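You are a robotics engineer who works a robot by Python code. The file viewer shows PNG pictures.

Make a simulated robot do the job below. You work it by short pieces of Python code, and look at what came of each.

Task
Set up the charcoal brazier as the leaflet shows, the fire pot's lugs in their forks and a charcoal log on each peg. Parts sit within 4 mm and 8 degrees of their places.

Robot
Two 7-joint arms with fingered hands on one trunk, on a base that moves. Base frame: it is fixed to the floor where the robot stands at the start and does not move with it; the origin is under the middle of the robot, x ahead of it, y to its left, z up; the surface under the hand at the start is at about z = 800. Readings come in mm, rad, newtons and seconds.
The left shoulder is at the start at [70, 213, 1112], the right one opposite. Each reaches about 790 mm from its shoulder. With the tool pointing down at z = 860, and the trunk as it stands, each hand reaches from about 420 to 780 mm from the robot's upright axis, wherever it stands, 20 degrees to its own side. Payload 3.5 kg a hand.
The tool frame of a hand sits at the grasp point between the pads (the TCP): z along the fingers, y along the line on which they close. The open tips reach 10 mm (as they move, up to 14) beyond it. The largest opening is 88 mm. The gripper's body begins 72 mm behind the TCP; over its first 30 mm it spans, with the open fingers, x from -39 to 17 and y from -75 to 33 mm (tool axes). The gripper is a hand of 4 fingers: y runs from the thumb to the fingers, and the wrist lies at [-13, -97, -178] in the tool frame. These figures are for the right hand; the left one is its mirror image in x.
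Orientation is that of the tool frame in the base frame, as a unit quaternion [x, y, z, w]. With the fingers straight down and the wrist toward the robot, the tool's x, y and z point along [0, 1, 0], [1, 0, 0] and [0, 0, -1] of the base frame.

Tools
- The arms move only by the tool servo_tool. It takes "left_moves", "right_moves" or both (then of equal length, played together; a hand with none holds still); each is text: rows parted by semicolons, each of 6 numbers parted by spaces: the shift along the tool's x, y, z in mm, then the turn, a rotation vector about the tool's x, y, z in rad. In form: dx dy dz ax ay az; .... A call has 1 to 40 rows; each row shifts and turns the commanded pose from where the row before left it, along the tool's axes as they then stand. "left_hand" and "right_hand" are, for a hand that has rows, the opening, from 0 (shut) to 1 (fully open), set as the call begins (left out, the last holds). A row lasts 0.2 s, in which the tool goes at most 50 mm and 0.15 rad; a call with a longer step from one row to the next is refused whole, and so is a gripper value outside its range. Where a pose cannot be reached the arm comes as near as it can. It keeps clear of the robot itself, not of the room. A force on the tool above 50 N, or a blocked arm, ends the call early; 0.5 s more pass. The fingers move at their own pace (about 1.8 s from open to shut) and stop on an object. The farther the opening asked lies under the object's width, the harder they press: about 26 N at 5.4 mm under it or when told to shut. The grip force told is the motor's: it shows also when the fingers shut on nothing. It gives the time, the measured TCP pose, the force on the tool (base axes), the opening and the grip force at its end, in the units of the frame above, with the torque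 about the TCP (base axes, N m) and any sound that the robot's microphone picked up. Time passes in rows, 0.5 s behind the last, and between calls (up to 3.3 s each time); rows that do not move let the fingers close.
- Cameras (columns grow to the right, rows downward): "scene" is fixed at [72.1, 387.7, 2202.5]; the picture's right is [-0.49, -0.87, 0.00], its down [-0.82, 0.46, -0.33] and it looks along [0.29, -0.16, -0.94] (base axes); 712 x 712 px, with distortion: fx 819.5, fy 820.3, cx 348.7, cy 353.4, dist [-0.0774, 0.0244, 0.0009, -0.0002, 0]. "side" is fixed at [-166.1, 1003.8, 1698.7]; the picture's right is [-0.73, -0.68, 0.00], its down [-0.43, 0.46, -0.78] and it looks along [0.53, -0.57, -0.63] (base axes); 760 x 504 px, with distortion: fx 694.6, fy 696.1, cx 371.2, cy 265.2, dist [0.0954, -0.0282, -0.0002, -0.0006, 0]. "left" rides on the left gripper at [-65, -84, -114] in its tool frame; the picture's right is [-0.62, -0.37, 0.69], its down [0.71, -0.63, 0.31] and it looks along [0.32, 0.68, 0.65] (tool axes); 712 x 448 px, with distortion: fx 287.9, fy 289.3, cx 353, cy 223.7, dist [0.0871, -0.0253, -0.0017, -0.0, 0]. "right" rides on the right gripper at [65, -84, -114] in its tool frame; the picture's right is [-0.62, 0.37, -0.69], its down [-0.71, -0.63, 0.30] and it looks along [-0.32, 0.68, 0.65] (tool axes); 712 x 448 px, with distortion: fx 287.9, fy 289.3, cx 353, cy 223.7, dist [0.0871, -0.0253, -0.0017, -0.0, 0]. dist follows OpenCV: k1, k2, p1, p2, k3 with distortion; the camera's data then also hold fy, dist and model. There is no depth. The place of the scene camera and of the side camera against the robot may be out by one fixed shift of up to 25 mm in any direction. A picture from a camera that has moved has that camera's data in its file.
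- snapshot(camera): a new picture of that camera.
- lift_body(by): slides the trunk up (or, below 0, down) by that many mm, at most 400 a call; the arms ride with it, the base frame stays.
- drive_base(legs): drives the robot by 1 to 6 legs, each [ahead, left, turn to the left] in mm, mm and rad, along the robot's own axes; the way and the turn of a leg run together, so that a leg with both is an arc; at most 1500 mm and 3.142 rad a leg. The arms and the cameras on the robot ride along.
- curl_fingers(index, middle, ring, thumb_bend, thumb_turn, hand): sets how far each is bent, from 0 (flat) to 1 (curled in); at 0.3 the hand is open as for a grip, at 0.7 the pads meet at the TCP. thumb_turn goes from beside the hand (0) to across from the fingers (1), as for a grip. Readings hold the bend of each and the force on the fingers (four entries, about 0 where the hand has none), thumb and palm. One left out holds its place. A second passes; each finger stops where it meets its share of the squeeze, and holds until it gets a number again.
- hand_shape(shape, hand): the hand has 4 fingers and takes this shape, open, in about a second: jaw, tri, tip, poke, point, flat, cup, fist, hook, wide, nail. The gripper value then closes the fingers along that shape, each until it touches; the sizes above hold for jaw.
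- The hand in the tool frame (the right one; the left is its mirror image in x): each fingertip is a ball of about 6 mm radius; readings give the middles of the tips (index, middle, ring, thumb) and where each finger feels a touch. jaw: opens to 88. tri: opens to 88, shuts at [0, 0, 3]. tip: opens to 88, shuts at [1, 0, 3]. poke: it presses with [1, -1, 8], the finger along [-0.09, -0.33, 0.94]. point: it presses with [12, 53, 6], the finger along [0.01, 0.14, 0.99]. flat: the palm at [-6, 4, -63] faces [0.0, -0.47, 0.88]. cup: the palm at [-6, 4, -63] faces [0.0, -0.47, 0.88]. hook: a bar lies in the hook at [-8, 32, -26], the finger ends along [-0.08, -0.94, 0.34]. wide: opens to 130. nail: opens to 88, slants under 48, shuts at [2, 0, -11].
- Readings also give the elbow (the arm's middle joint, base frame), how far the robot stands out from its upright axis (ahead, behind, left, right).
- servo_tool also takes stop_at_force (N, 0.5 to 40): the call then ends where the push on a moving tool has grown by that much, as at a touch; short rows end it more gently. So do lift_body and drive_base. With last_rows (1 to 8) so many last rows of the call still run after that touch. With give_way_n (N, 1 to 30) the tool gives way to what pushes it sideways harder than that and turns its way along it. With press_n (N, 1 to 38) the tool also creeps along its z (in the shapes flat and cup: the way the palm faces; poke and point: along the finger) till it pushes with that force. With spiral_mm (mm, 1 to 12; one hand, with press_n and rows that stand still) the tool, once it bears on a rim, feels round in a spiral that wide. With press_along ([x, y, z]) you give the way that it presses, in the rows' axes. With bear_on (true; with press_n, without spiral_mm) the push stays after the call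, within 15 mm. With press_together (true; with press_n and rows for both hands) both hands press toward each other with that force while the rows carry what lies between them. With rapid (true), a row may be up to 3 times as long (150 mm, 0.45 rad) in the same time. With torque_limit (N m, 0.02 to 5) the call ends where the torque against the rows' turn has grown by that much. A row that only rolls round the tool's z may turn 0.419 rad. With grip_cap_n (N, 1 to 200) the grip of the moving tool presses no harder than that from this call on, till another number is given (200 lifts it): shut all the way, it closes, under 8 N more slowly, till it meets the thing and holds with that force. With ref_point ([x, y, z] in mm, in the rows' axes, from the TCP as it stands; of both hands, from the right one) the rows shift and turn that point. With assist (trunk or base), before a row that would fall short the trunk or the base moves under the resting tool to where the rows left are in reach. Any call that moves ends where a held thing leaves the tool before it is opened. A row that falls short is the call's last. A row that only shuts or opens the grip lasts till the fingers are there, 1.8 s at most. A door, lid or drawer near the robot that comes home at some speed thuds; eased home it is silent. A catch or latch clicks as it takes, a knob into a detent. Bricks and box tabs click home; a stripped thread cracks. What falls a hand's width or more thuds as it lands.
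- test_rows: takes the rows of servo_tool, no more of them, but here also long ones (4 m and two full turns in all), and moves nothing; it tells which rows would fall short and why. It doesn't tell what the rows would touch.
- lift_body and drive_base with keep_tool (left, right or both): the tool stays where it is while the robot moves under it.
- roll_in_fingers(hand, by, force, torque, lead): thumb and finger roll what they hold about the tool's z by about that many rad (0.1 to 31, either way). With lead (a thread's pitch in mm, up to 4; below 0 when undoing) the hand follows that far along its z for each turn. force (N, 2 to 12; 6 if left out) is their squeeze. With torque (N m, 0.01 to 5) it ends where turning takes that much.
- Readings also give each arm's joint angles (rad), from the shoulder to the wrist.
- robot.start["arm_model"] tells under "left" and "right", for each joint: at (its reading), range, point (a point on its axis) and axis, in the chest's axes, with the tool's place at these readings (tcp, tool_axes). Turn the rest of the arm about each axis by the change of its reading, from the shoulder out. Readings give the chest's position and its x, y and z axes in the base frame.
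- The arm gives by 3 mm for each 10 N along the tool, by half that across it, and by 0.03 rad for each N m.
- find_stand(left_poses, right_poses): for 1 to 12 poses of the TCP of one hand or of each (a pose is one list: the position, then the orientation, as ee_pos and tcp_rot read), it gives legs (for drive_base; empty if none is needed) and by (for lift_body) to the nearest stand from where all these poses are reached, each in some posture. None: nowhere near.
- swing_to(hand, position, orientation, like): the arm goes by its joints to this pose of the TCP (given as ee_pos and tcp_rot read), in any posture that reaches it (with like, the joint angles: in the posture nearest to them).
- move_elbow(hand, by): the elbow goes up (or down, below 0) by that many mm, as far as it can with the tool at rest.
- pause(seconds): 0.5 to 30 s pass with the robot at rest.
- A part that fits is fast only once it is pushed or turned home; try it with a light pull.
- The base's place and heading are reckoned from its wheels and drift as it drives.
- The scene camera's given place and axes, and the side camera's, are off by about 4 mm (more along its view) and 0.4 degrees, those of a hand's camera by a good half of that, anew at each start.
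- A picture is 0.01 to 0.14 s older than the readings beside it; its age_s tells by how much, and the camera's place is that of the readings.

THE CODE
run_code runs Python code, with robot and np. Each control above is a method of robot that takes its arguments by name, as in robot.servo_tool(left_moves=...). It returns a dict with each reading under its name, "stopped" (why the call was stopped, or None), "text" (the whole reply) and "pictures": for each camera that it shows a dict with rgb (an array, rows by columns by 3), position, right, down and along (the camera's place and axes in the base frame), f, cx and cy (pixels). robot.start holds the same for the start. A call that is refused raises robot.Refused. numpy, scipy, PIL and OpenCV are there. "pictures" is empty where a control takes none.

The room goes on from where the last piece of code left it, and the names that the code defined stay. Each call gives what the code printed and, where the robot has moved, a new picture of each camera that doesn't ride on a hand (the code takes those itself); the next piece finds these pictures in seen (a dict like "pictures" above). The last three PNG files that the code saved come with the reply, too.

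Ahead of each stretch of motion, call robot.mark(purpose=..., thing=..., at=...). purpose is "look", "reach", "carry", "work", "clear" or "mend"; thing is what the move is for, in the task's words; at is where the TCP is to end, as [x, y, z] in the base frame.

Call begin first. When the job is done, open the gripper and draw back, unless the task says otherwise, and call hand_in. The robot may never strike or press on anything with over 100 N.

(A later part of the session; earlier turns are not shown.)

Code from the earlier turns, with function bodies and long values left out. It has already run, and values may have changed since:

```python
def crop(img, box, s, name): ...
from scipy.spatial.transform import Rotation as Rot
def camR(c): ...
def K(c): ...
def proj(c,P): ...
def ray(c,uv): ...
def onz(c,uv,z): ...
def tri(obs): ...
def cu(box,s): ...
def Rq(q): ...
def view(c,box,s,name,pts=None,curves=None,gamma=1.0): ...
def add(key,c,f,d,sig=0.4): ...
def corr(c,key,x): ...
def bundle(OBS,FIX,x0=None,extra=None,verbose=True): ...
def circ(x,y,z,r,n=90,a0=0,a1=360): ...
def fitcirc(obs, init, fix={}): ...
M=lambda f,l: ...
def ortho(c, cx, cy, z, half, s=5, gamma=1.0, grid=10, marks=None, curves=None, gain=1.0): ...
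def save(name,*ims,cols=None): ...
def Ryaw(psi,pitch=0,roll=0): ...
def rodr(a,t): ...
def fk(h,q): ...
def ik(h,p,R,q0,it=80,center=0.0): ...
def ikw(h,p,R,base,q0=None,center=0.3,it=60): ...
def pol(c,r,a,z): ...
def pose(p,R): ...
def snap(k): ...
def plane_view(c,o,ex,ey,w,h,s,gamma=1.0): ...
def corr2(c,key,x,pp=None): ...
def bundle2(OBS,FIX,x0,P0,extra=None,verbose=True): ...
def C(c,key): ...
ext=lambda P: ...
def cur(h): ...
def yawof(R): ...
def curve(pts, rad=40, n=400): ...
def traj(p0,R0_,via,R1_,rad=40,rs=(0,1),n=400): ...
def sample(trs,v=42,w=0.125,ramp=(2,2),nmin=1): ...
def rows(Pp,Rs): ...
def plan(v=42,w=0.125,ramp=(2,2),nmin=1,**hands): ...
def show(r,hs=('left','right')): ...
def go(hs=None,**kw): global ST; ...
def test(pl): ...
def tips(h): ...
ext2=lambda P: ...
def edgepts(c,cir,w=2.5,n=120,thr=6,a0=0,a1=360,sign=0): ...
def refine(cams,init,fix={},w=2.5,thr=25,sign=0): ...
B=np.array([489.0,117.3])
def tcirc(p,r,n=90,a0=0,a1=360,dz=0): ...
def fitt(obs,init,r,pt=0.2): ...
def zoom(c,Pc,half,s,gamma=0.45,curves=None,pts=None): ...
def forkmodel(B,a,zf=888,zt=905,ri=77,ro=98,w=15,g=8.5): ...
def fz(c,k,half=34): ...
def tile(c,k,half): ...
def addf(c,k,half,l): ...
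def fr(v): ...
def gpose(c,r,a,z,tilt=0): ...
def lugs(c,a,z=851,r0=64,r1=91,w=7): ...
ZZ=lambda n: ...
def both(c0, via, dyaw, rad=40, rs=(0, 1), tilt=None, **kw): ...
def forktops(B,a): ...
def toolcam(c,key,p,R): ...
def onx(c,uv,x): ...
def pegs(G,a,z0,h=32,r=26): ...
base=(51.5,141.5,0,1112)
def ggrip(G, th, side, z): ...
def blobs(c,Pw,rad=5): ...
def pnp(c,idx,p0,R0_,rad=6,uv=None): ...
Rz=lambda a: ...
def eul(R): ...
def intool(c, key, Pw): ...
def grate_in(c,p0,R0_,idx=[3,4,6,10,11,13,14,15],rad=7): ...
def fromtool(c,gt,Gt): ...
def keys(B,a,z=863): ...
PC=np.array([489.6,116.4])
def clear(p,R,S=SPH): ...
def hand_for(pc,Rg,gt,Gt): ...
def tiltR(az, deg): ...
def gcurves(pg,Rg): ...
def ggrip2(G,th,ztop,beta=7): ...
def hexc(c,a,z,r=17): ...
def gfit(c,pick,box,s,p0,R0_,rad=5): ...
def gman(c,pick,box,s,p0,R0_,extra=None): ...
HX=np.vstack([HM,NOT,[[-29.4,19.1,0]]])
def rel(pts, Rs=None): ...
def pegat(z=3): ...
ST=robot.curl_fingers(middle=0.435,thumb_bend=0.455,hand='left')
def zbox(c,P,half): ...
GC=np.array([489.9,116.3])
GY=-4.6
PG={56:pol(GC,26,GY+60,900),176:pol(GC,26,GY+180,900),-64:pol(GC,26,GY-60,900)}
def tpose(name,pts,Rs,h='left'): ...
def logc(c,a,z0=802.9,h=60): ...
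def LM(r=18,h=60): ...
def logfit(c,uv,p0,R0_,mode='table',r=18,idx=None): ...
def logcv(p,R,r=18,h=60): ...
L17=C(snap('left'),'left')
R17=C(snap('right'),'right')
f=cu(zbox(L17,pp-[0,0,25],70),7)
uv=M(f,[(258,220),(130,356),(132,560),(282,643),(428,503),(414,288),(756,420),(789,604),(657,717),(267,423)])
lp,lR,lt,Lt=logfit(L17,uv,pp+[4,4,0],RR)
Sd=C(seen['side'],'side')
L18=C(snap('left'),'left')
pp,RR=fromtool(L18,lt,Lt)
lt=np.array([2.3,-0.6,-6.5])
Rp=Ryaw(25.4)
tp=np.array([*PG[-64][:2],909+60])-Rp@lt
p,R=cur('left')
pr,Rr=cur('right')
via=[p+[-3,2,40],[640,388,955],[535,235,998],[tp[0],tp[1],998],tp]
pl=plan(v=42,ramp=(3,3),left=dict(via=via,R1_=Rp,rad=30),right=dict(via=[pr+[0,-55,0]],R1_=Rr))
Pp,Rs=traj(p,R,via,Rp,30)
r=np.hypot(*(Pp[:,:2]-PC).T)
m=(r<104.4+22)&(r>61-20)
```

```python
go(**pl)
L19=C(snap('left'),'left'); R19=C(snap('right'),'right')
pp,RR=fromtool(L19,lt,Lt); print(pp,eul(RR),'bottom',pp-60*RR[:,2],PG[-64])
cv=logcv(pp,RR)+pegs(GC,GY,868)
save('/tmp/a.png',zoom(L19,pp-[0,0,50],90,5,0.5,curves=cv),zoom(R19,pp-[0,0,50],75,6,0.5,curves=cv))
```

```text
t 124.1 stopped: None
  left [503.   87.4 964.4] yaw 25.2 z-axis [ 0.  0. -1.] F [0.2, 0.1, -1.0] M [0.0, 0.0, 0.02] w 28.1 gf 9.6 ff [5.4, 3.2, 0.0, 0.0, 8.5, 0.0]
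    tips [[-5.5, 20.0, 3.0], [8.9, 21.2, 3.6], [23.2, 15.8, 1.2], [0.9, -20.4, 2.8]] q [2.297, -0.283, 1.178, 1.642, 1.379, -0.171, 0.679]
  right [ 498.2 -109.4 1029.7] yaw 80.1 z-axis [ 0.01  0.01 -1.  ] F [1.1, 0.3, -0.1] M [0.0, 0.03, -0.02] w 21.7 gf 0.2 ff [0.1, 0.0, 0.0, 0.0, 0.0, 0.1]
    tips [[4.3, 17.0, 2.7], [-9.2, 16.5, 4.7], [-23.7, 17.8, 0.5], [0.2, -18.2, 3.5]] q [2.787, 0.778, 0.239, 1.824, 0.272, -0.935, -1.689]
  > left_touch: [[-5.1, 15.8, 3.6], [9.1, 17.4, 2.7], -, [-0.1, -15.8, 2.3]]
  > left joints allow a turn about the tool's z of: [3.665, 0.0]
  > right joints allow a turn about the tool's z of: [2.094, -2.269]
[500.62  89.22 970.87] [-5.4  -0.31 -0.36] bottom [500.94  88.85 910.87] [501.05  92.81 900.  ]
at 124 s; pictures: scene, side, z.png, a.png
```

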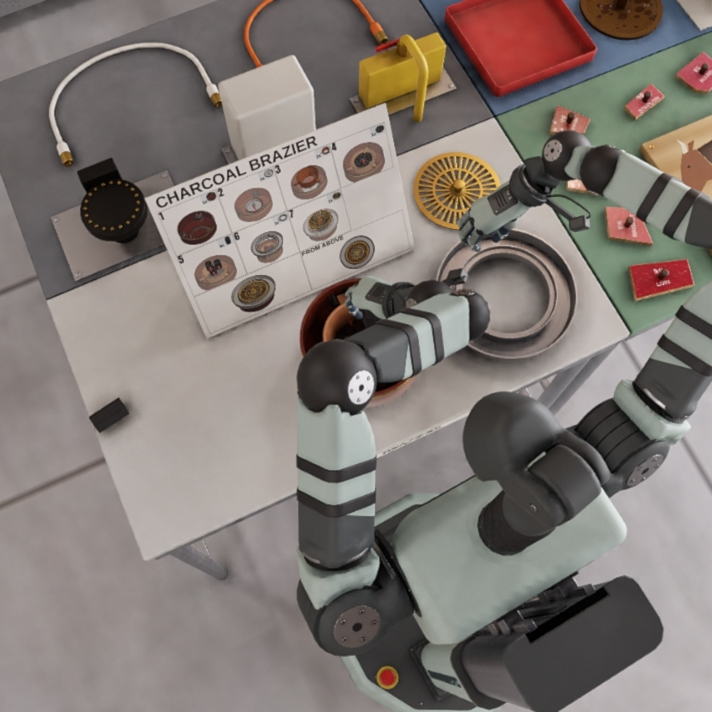

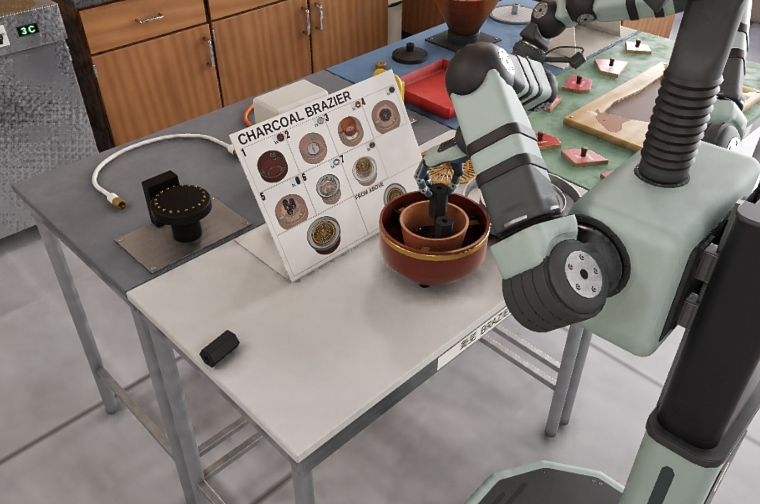

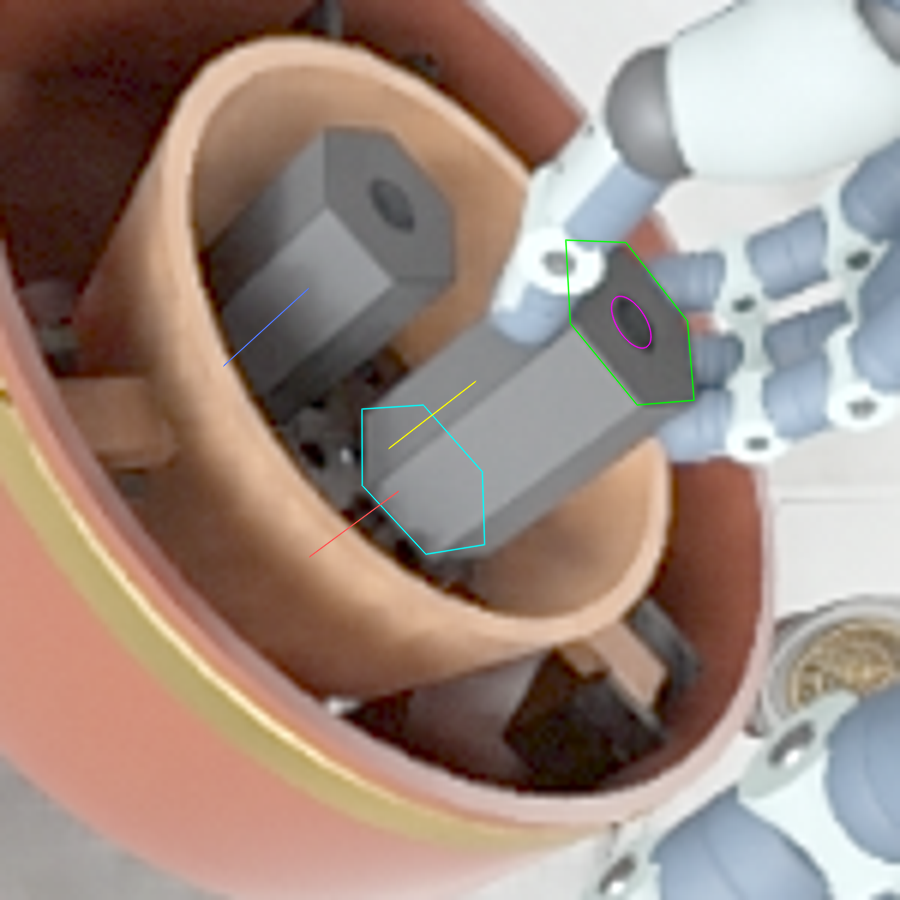

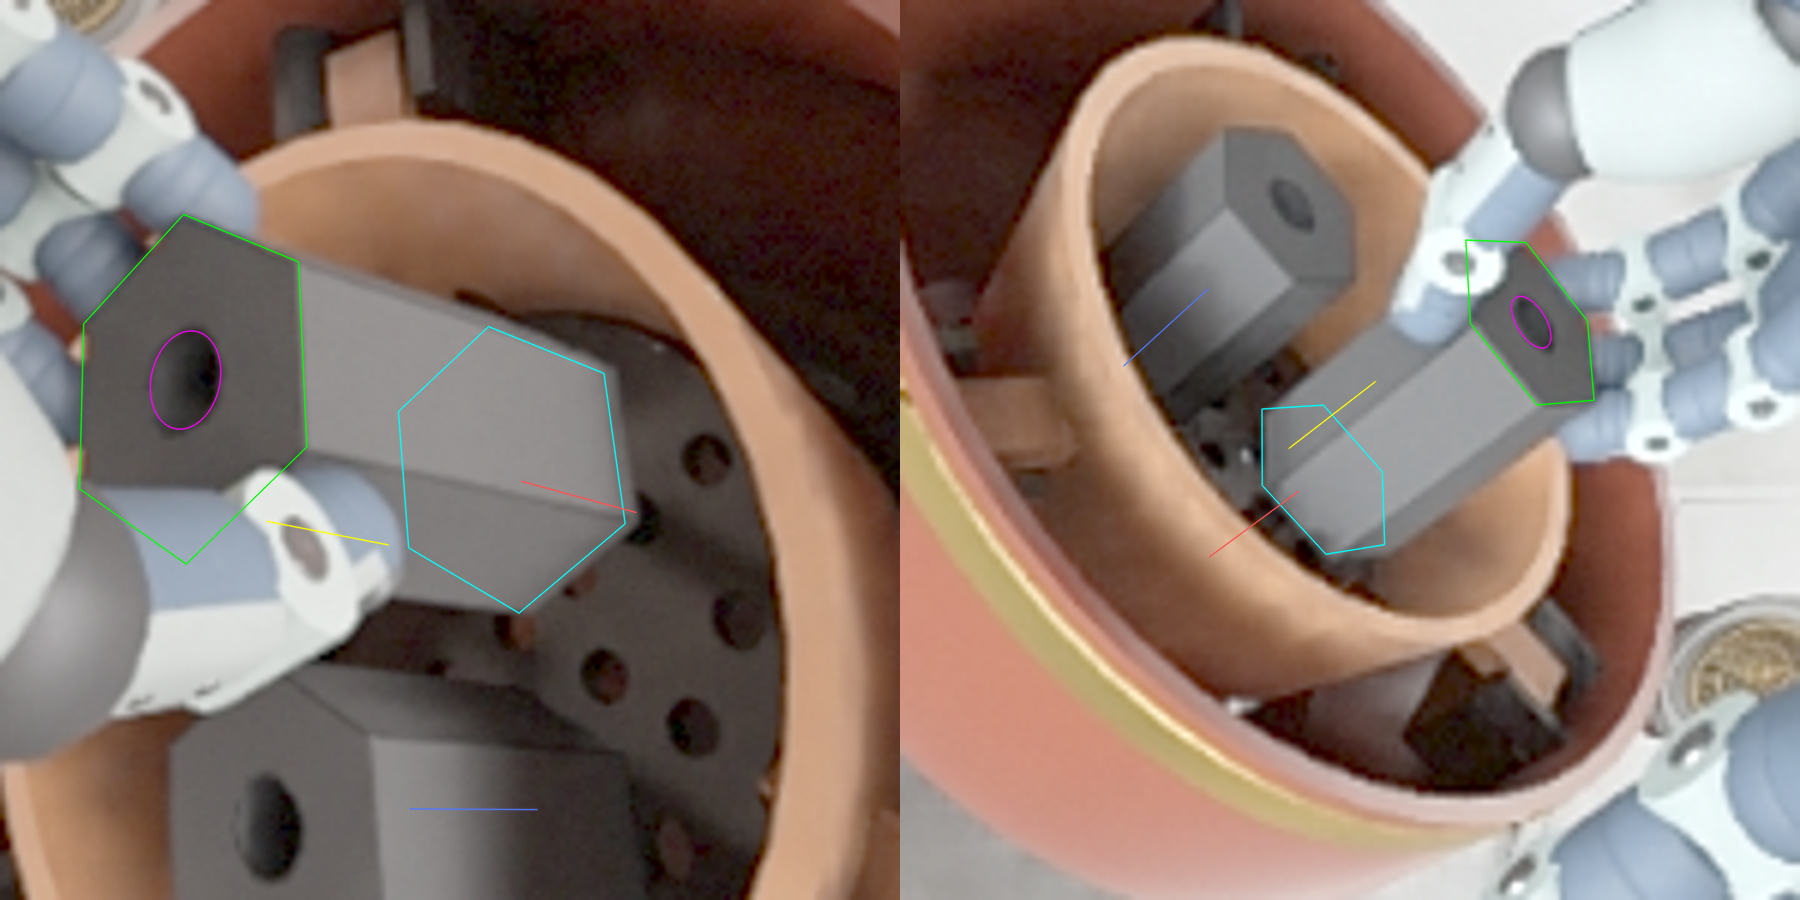

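```python
fl=cu(zbox(L19,pp-[0,0,50],90),5); fr=cu(zbox(R19,pp-[0,0,50],75),6)
uvl=M(fl,[(183,212),(298,263),(306,448),(186,381),(618,372),(640,521),(531,612),(82,326)])
lp,lR,lt2,Lt2=logfit(L19,uvl,pp,RR,'6')
uvh=M(fl,[(707,459),(739,620),(603,675),(692,726),(515,628)])
Q=onz(L19,uvh,868); Hw=HX[list(range(17))+[29]]@Rz(GY).T+[*GC,868]
d=np.array([q-Hw[np.argmin(np.linalg.norm(Hw-q,axis=1))] for q in Q]); print('grate offset in left picture',d.round(1))
print('bottom',lp-60*lR[:,2])
# stereo of the log's bottom corners
for a,b in(((640,521),(363,483)),((618,372),(430,556)),((186,381),(633,324))):
    print(tri([(L19,fl(*a)),(R19,fr(*b))]))
print(refine([(R19,170,400)],[PC[0],PC[1],917,61],fix={2:917}), refine([(L19,230,370)],[PC[0],PC[1],917,61],fix={2:917,3:60.7}))
print('first log top',tri([(L19,fl(269,828)),(R19,fr(392,204))]))
```

```text
log [0, 5, 4, 12, 11, 10, 9, 1] [499.8  87.9 972.3] [-5.56 -0.57 -1.67] r 18.0 rms 0.28 | in tool [ 1.5 -1.8 -8. ] axis [ 0.03  0.   -1.  ] corner [-0.51  0.86 -0.01]
grate offset in left picture [[-0.8  0.1  0. ]
 [-0.9  0.1  0. ]
 [-0.7  0.5  0. ]
 [-0.6  0.4  0. ]
 [-1.5  0.3  0. ]]
bottom [500.44  86.21 912.35]
(array([489.4 ,  70.38, 914.93]), [array([0.06, 0.35]), array([0.13, 0.12])])
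(array([507.53,  69.07, 914.43]), [array([-0.21, -0.81]), array([-0.34, -0.25])])
(array([500.78,  89.26, 970.75]), [array([-0.15, -0.55]), array([-0.23, -0.14])])
(array([489.84, 117.08, 917.  ,  60.63]), np.float64(0.25), [106]) (array([488.52, 115.79, 917.  ,  60.7 ]), np.float64(0.15), [114])
first log top (array([462.33, 116.99, 930.64]), [array([ 0.13, -0.81]), array([-0.19, -0.35])])
at 124 s; pictures: none, as the robot has not moved
```

```python
p,R=cur('left')
off=np.array([0.3,5.9,0])
zs=[1,4,8,12,16,21,26,31,36,40,43,45.5]
r=rel([p+off*min(1,(i+1)/2)-[0,0,z] for i,z in enumerate(zs)])
test(dict(left_moves=r))
go(left_moves=r,stop_at_force=2.5)
R20=C(snap('right'),'right'); L20=C(snap('left'),'left')
pp=np.array([*PG[-64][:2],928]); RR=Rz(GY+60)
cv=logcv(pp,RR)
save('/tmp/a.png',zoom(L20,pp-[0,0,20],90,5,0.5,curves=cv),zoom(R20,pp-[0,0,20],75,6,0.5,curves=cv))
```

```text
12 rows: every row is in reach
left fingertips at the last pose, as now bent (base frame): [[523.0, 100.0, 915.0], [518.0, 113.0, 915.0], [507.0, 123.0, 917.0], [485.0, 88.0, 916.0]]
t 127.1 stopped: stopped in row 12 (left hand): the force on the tool changed by as much as was asked; the commanded pose now lies on the row's line, as far along as the tool got
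  left [502.8  95.1 923.6] yaw 25.2 z-axis [ 0. -0. -1.] F [-0.5, -0.9, 0.0] M [-0.04, -0.05, -0.01] w 28.5 gf 9.8 ff [5.1, 3.3, 0.0, 0.0, 9.1, 0.0]
    tips [[-5.5, 20.0, 3.0], [9.4, 19.7, 3.6], [23.2, 15.8, 1.2], [0.3, -19.8, 3.0]] q [2.243, -0.305, 1.093, 1.693, 1.302, -0.106, 0.761]
  > left_touch: [[-4.9, 16.3, 2.8], [8.7, 15.7, 3.5], -, [0.0, -16.1, 2.3]]
  > left joints allow a turn about the tool's z of: [3.665, 0.0]
  > stopped in row 12 (left hand): the force on the tool changed by as much as was asked; the commanded pose now lies on the row's line, as far along as the tool got
at 127 s; pictures: scene, side, z.png, a.png
```

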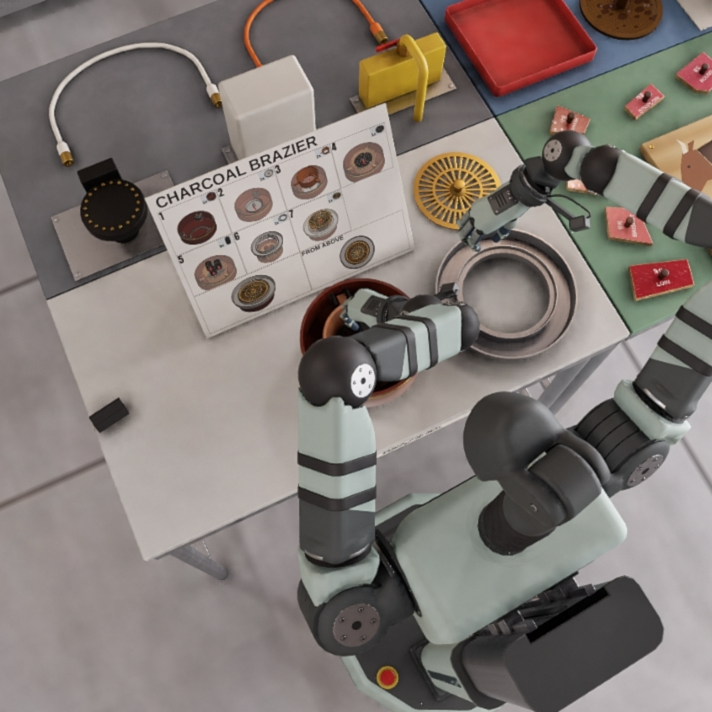

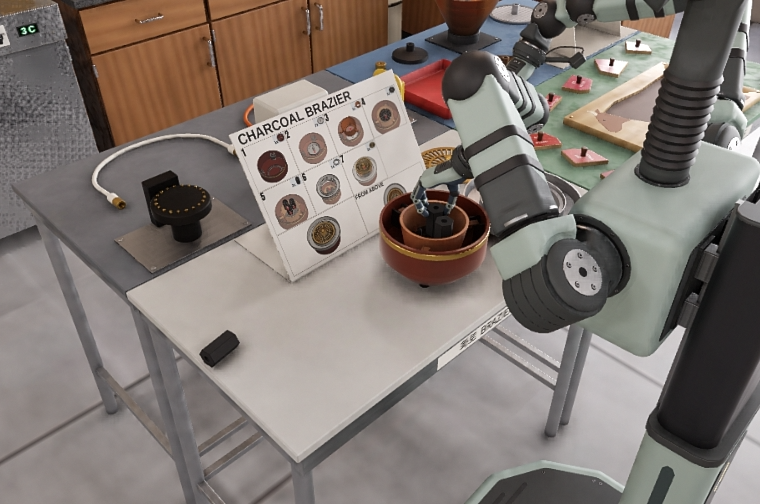

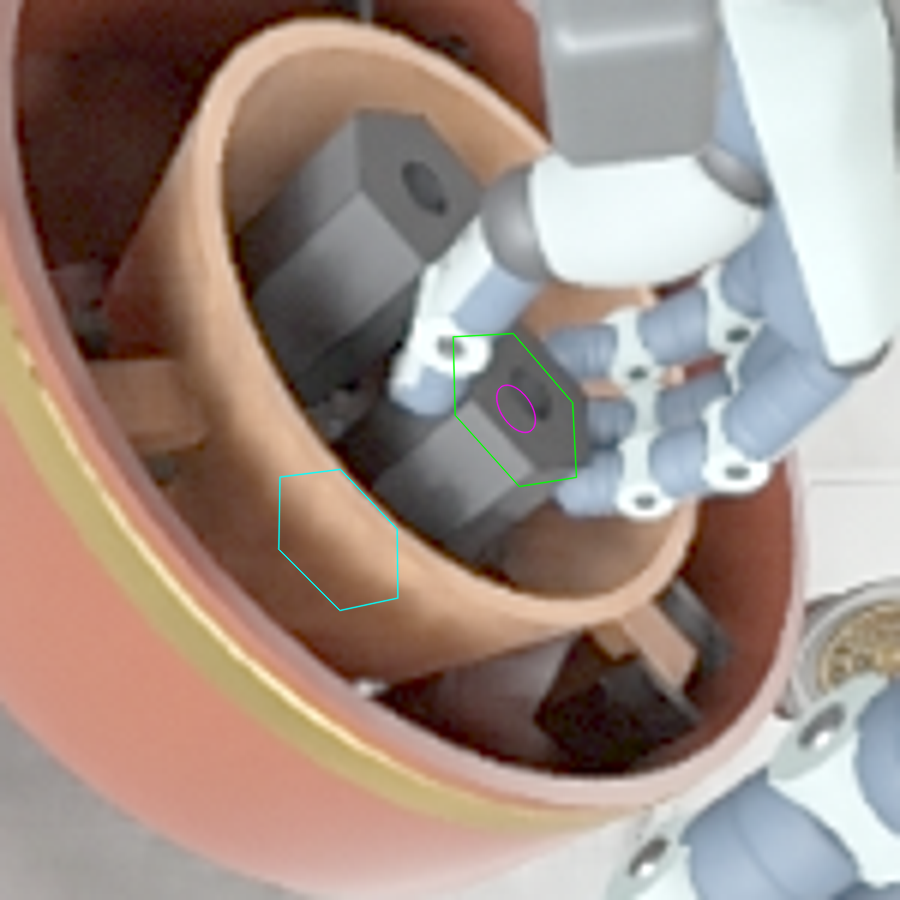

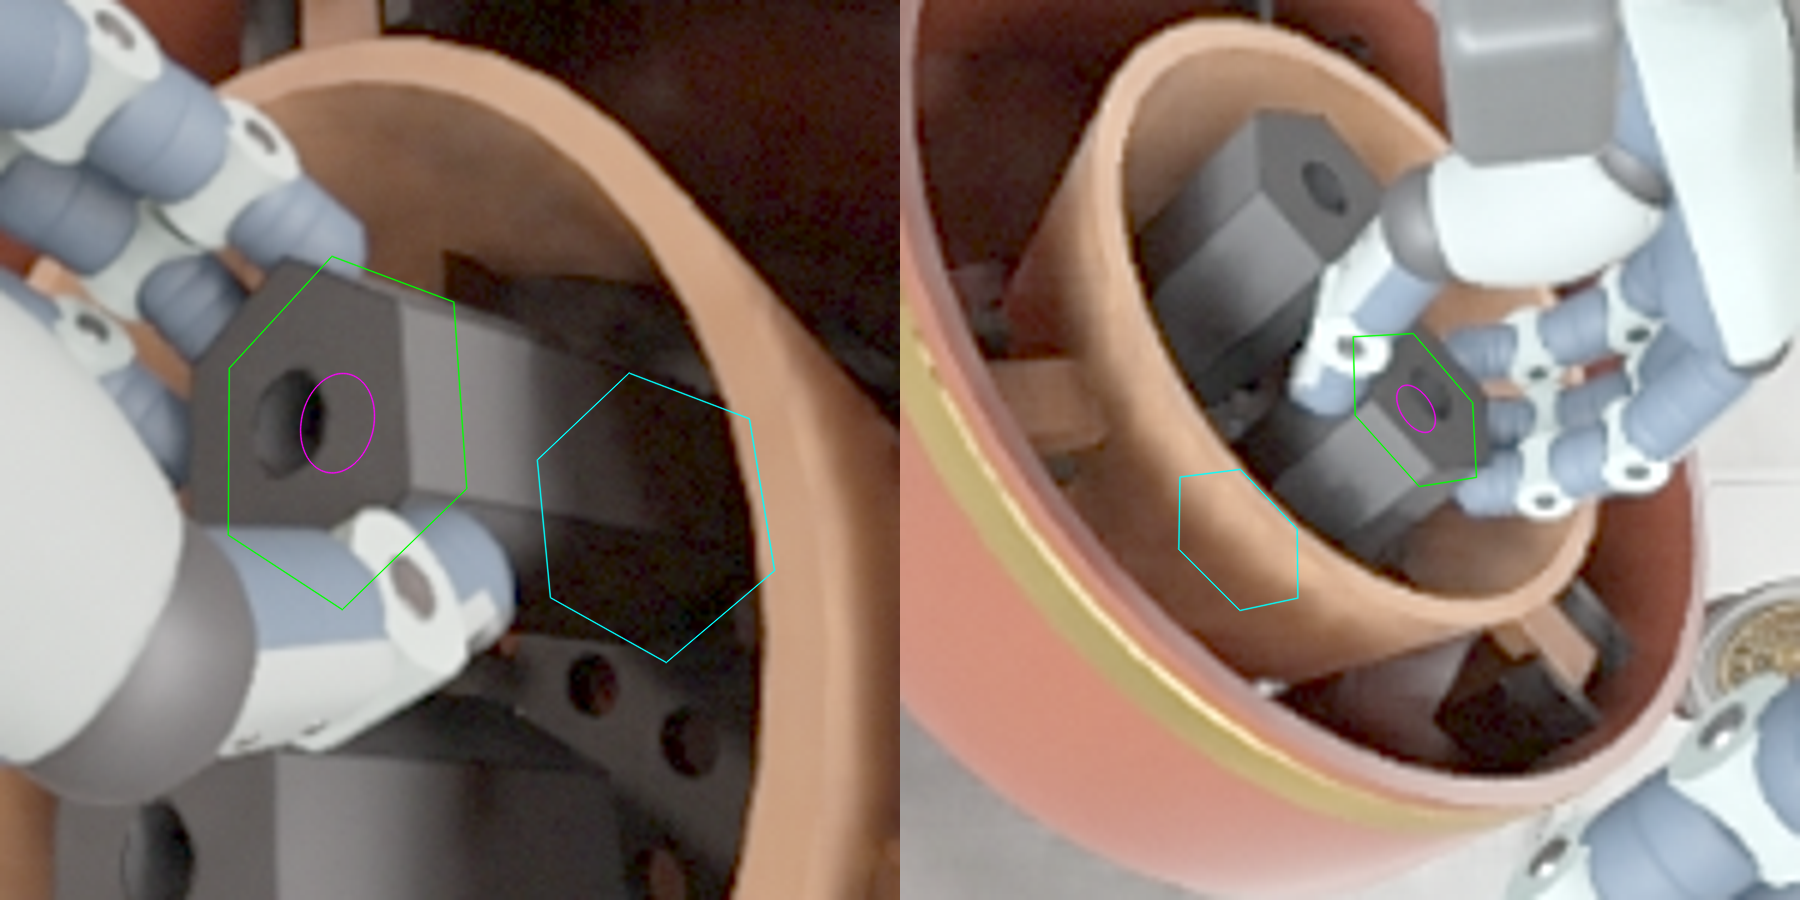

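```python
p,R=cur('left')
robot.mark(purpose='clear',thing='charcoal log',at=[float(p[0]),float(p[1]),950.])
go(left_moves=ZZ(2)+'; 0 0 -7 0 0 0; 0 0 -16 0 0 0',left_hand=0.48)
R21=C(snap('right'),'right'); L21=C(snap('left'),'left')
cv=logcv(np.array([*PG[-64][:2],928]),Rz(GY+60))+logcv(np.array([*PG[176][:2],928]),Rz(GY+60))
save('/tmp/a.png',zoom(L21,[*GC,915],90,5,0.5,curves=cv),zoom(R21,[*GC,915],75,6,0.5,curves=cv))
Sc=C(snap('scene'),'scene'); Sd=C(snap('side'),'side')
az=98.7; e0=np.array([598,523,802.9+15.6])
R2=np.array([pol([0,0],1,az-90,0),[0,0,1.],pol([0,0],-1,az,0)]).T; print(np.linalg.det(R2))
save('/tmp/b.png',zoom(Sc,[594,553,815],30,14,0.45,curves=logcv(e0,R2)),zoom(Sd,[594,553,815],30,14,0.45,curves=logcv(e0,R2)))
```

```text
t 129.5 stopped: None
  left [503.2  96.3 946.7] yaw 25.2 z-axis [ 0. -0. -1.] F [0.3, -0.1, -0.3] M [-0.02, 0.02, 0.02] w 40.4 gf 0.1 ff [0.1, 0.2, 0.1, 0.1, 0.0, 0.1]
    tips [[-5.1, 25.7, 2.8], [10.9, 26.6, 2.9], [23.1, 26.4, 1.2], [-0.6, -26.4, 2.9]] q [2.295, -0.283, 1.124, 1.691, 1.318, -0.154, 0.728]
  > left joints allow a turn about the tool's z of: [3.84, 0.0]
1.0
at 129 s; pictures: scene, side, a.png, z.png, b.png
```

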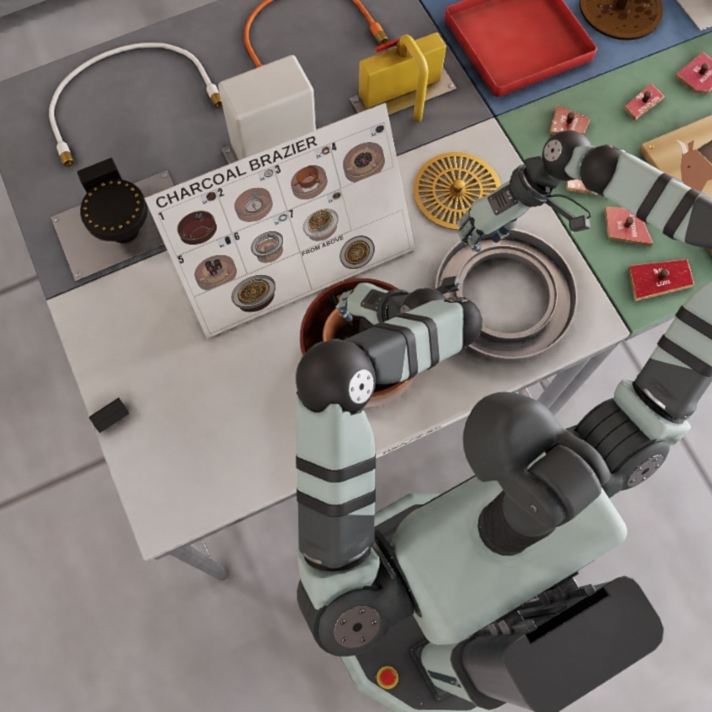

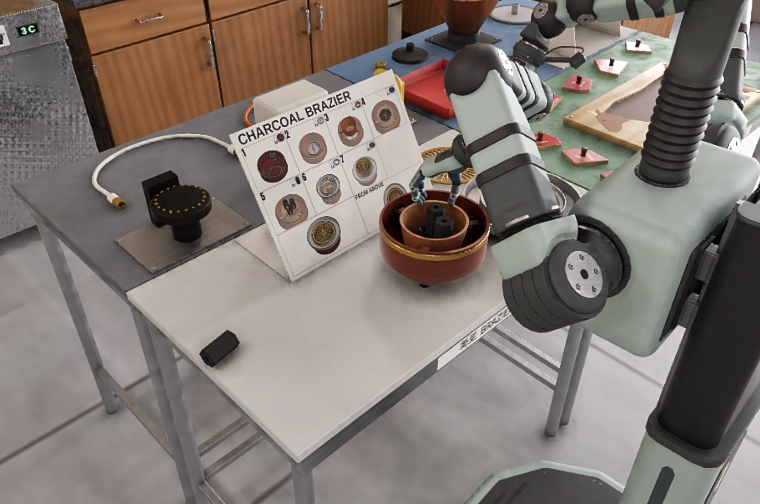

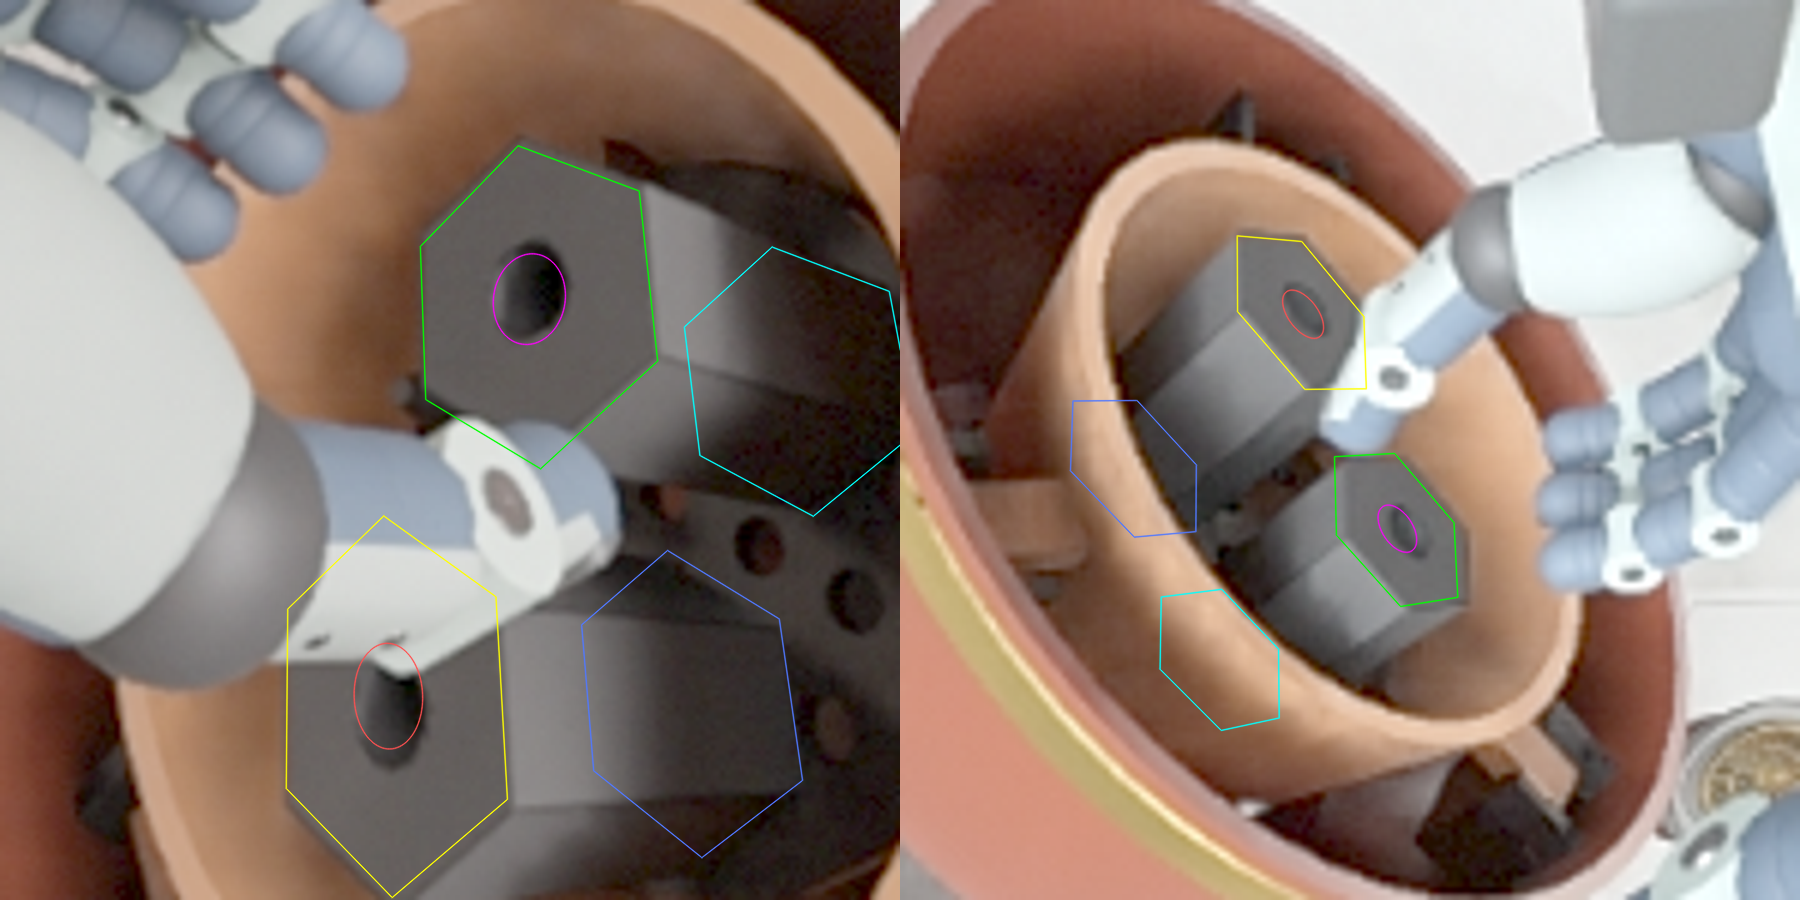

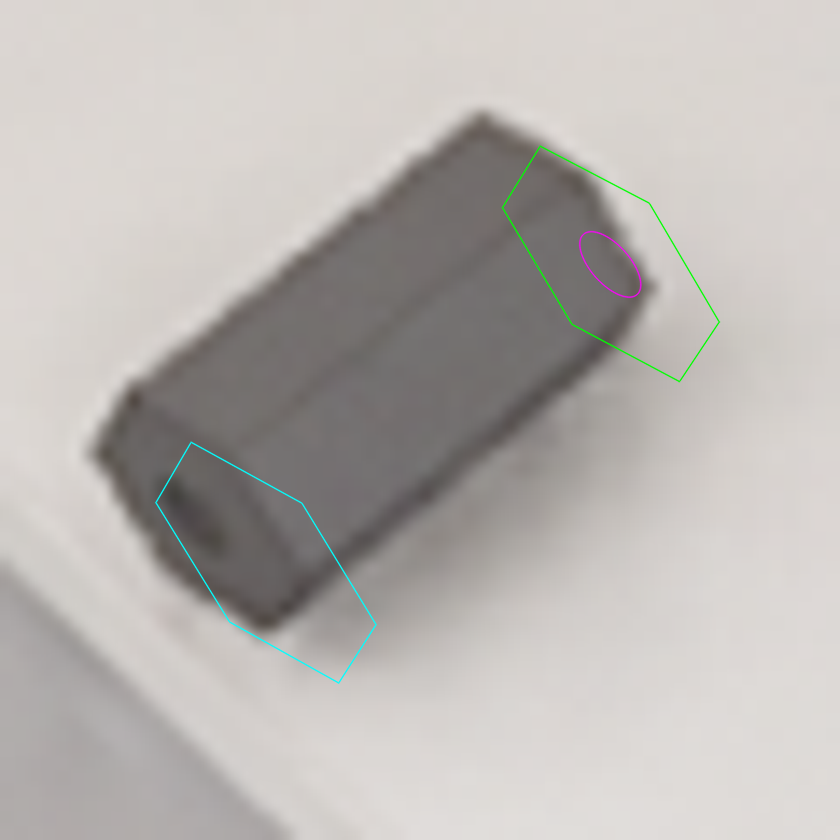

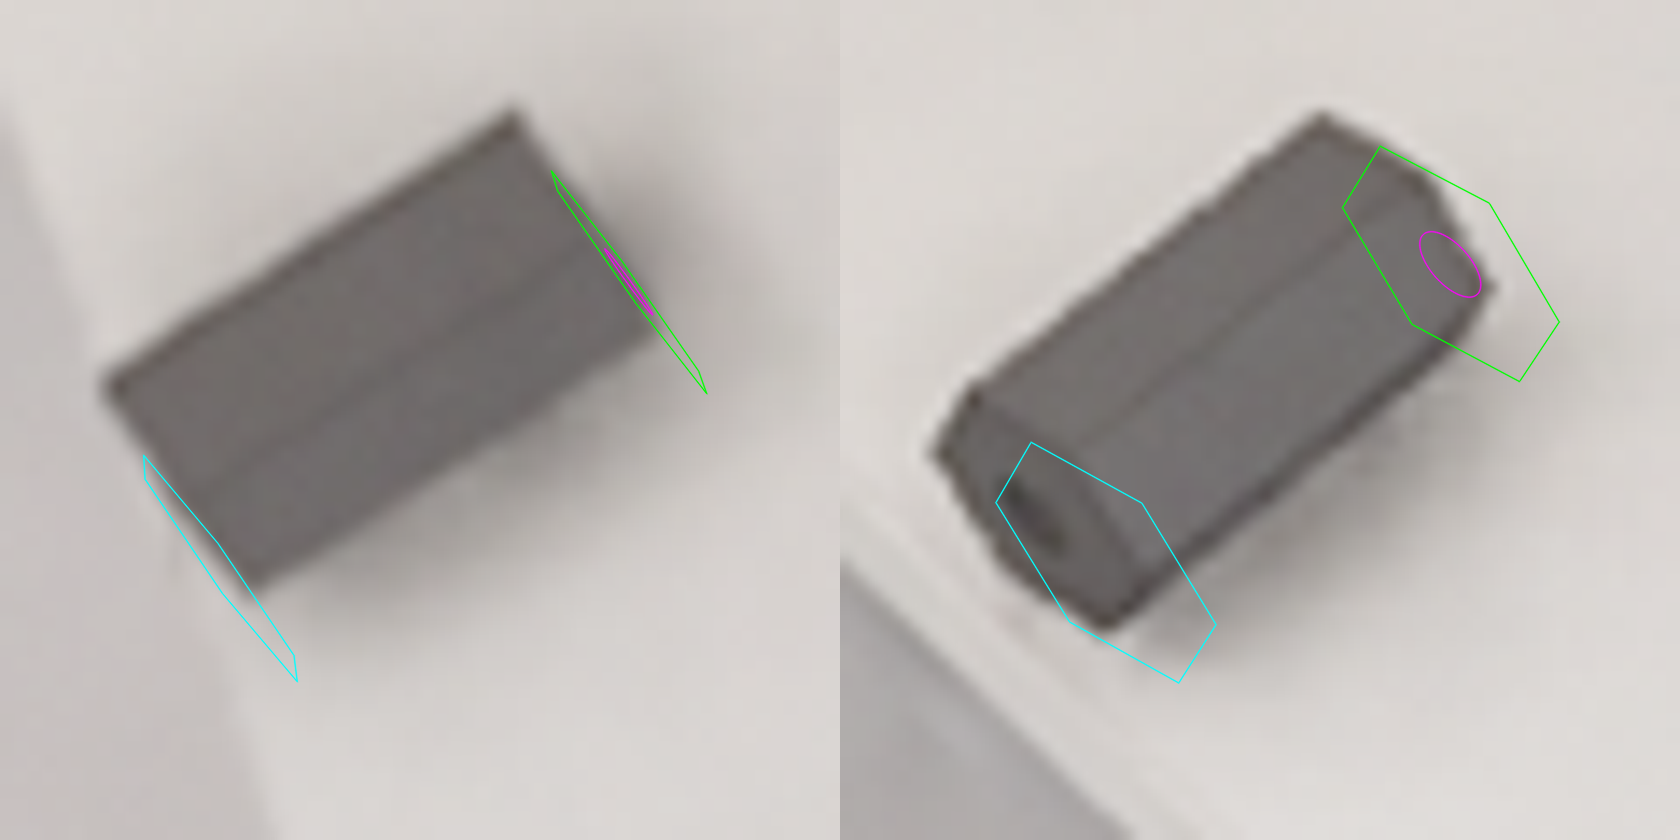

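```python
f=cu(zbox(Sd,[594,553,815],30),14)
uv=M(f,[(482,112),(590,175),(655,287),(131,385),(88,452),(270,635),(308,580)])
e1,R21_,_,_=logfit(Sd,uv,e0+[10,3,0],R2,'table',idx=[1,2,3,7,6,10,9])
f=cu(zbox(Sc,[594,553,815],30),14)
uv=M(f,[(517,103),(100,385),(250,600),(660,335)])
e2,R22_,_,_=logfit(Sc,uv,e1,R21_,'table',idx=[1,7,9,3])
e0=(e1+e2)/2; az=np.degrees(np.arctan2(-R21_[1,2]-R22_[1,2],-R21_[0,2]-R22_[0,2])); print(e0,az)
R2=np.array([pol([0,0],1,az-90,0),[0,0,1.],pol([0,0],-1,az,0)]).T
for ro in(45,50):
    Rl=Ryaw(az-90,roll=ro); gl=e0-11*R2[:,2]-Rl@np.array([2,0,3.]); print(ro,gl,'camera',gl+Rl@np.array([-65,-84,-114]),'wrist',gl+Rl@np.array([13,-97,-178]))
    tpose('lying %d'%ro,[gl+[0,-20,100],gl],[Rl]*2)
    print(ikw('left',gl,Rl,base,ST['left_joint angles']))
for ps,ro in((-4.6,-45),(-64.6,-45),(-4.6,-40)):
    q=ikw('left',[*PG[56][:2],938],Ryaw(ps,roll=ro),base,ST['left_joint angles']); print(ps,ro,q[0].round(2),q[1:3],q[3][3])
```

```text
log [1, 2, 3, 7, 6, 10, 9] [608.5 523.6 818.5] [ 0.    7.01 90.  ] r 18.0 rms 0.33 | in tool [571.5 763.5 551.1] axis [-0.52  0.54  0.66] corner [ 0.39  0.84 -0.38]
log [1, 7, 9, 3] [609.1 523.4 818.5] [ 0.    6.66 90.  ] r 19.0 rms 0.32 | in tool [699.2 975.2 563.8] axis [-0.83  0.18  0.52] corner [-0.1   0.88 -0.46]
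[608.81 523.49 818.5 ] 96.83518105914233
45 [607.92 530.9  819.21] camera [539.58 395.23 853.86] wrist [525.5  403.52 954.26]
lying 45 : every row is in reach
(array([ 1.95,  0.2 ,  0.24,  1.58,  0.91,  0.42, -0.35]), np.float64(2.9789574817942247e-13), np.float64(0.5568926494024661), array([[  67.  ,  144.8 ,    0.4 ],
       [  67.05,  212.3 ,    0.47],
       [ 147.34,  230.22,   33.06],
       [ 346.57,  265.4 ,   83.89],
       [ 461.54,  218.25, -101.86],
       [ 474.17,  261.94, -158.1 ],
       [ 503.35,  296.72, -189.19]]))
50 [607.93 530.86 818.9 ] camera [539.89 392.67 842.38] wrist [526.85 392.22 943.27]
lying 50 : every row is in reach
(array([ 1.91,  0.12,  0.21,  1.55,  0.97,  0.4 , -0.31]), np.float64(4.821049230941968e-13), np.float64(0.5000824579640716), array([[  67.  ,  144.8 ,    0.4 ],
       [  67.06,  212.3 ,    0.47],
       [ 149.81,  223.04,   29.9 ],
       [ 353.11,  242.34,   72.41],
       [ 462.63,  201.15, -117.99],
       [ 475.52,  250.67, -169.1 ],
       [ 504.39,  288.03, -197.36]]))
-4.6 -45 [ 1.93  0.73  1.05  2.21  0.33  0.44 -0.14] (np.float64(6.004465967539248e-13), np.float64(0.30036150473009515)) [293.3  390.88  69.97]
-64.6 -45 [ 1.83  0.48  1.04  1.47  0.24 -0.89 -0.88] (np.float64(4.178689374571828e-13), np.float64(0.8806922025862818)) [335.07 326.2   56.18]
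-4.6 -40 [ 1.99  0.67  1.05  2.21  0.44  0.44 -0.06] (np.float64(4.565090706053087e-13), np.float64(0.3030355387754806)) [298.42 376.13  87.26]
at 129 s; pictures: scene, side
```

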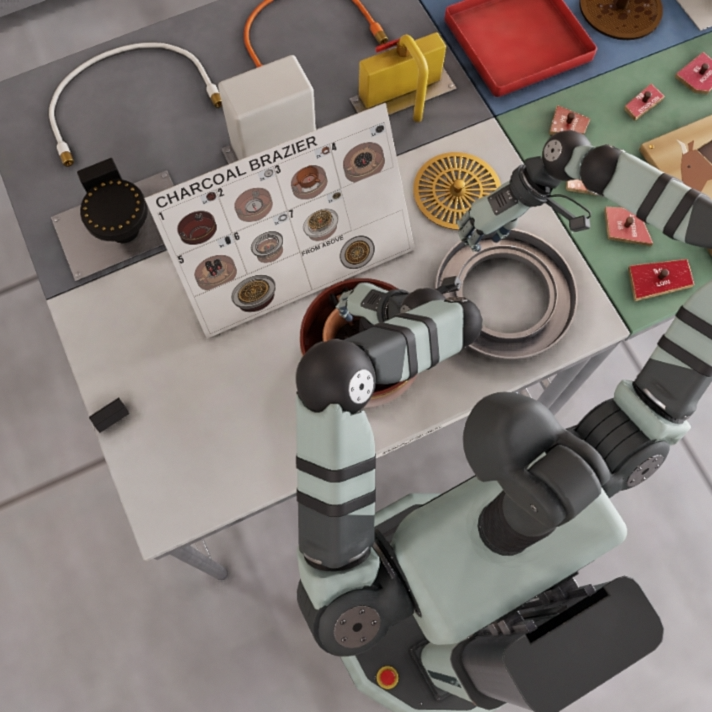

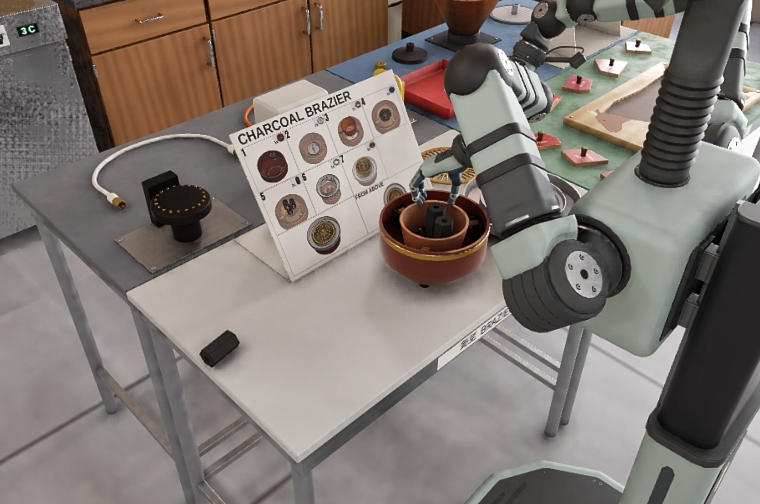

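```python
def lying_pose(e0,az,phi=15,ro=45,depth=11,coff=-2.5):
    a=pol([0,0],1,az,0); Q=Rot.from_rotvec(np.radians(phi)*a).as_matrix()
    R=Q@Ryaw(az-90,roll=ro); l=Q@[0,0,1.]; c=R[:,1]
    return e0+depth*a+18*np.sin(np.radians(phi))*l+coff*c-R@np.array([2,0,3.]),R,l
gl,Rl,lh=lying_pose(e0,az)
hov=gl+26*lh
robot.mark(purpose='reach',thing='charcoal log',at=[float(x) for x in gl])
p,R=cur('left')
via=[p+[8,30,14],[560,330,955],[hov[0]+6,hov[1]-15,905],hov]
pl=plan(v=44,ramp=(2,3),left=dict(via=via,R1_=Rl,rad=40,rs=(0.15,0.92)))
Pp,Rs=traj(p,R,via,Rl,40,(0.15,0.92)); cam=Pp+Rs.apply([-65,-84,-114.])
m=np.hypot(*(cam[:,:2]-B).T)<135; print('camera over bowl, lowest',cam[m,2].min(),'end',cam[-1],hov)
test(pl)
go(**pl,left_hand=0.53)
L22=C(snap('left'),'left')
view(L22,(0,0,712,448),2,'/tmp/a.png',gamma=0.6)
save('/tmp/b.png',zoom(L22,e0-20*R2[:,2],70,7,0.45,curves=logcv(e0,R2)))
```

```text
camera over bowl, lowest 1027.9294531837572 end [556.99 397.32 904.65] [613.59 531.58 849.44]
14 rows: every row is in reach
left fingertips at the last pose, as now bent (base frame): [[635.0, 533.0, 836.0], [637.0, 544.0, 846.0], [639.0, 552.0, 856.0], [584.0, 530.0, 853.0]]
t 132.6 stopped: None
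  left [610.5 531.9 848.8] yaw 7.1 z-axis [-0.27  0.68 -0.68] F [0.4, -0.3, -0.1] M [-0.02, 0.03, -0.01] w 46.0 gf 0.1 ff [0.1, 0.0, 0.1, 0.1, 0.0, 0.1]
    tips [[-5.1, 29.2, 3.4], [9.7, 29.0, 2.9], [23.7, 30.0, 0.3], [-0.1, -29.2, 2.7]] q [2.028, 0.225, 0.288, 1.452, 0.925, 0.082, -0.672]
  > left joints allow a turn about the tool's z of: [1.571, -1.222]
at 133 s; pictures: scene, side, a.png, z.png, b.png
```

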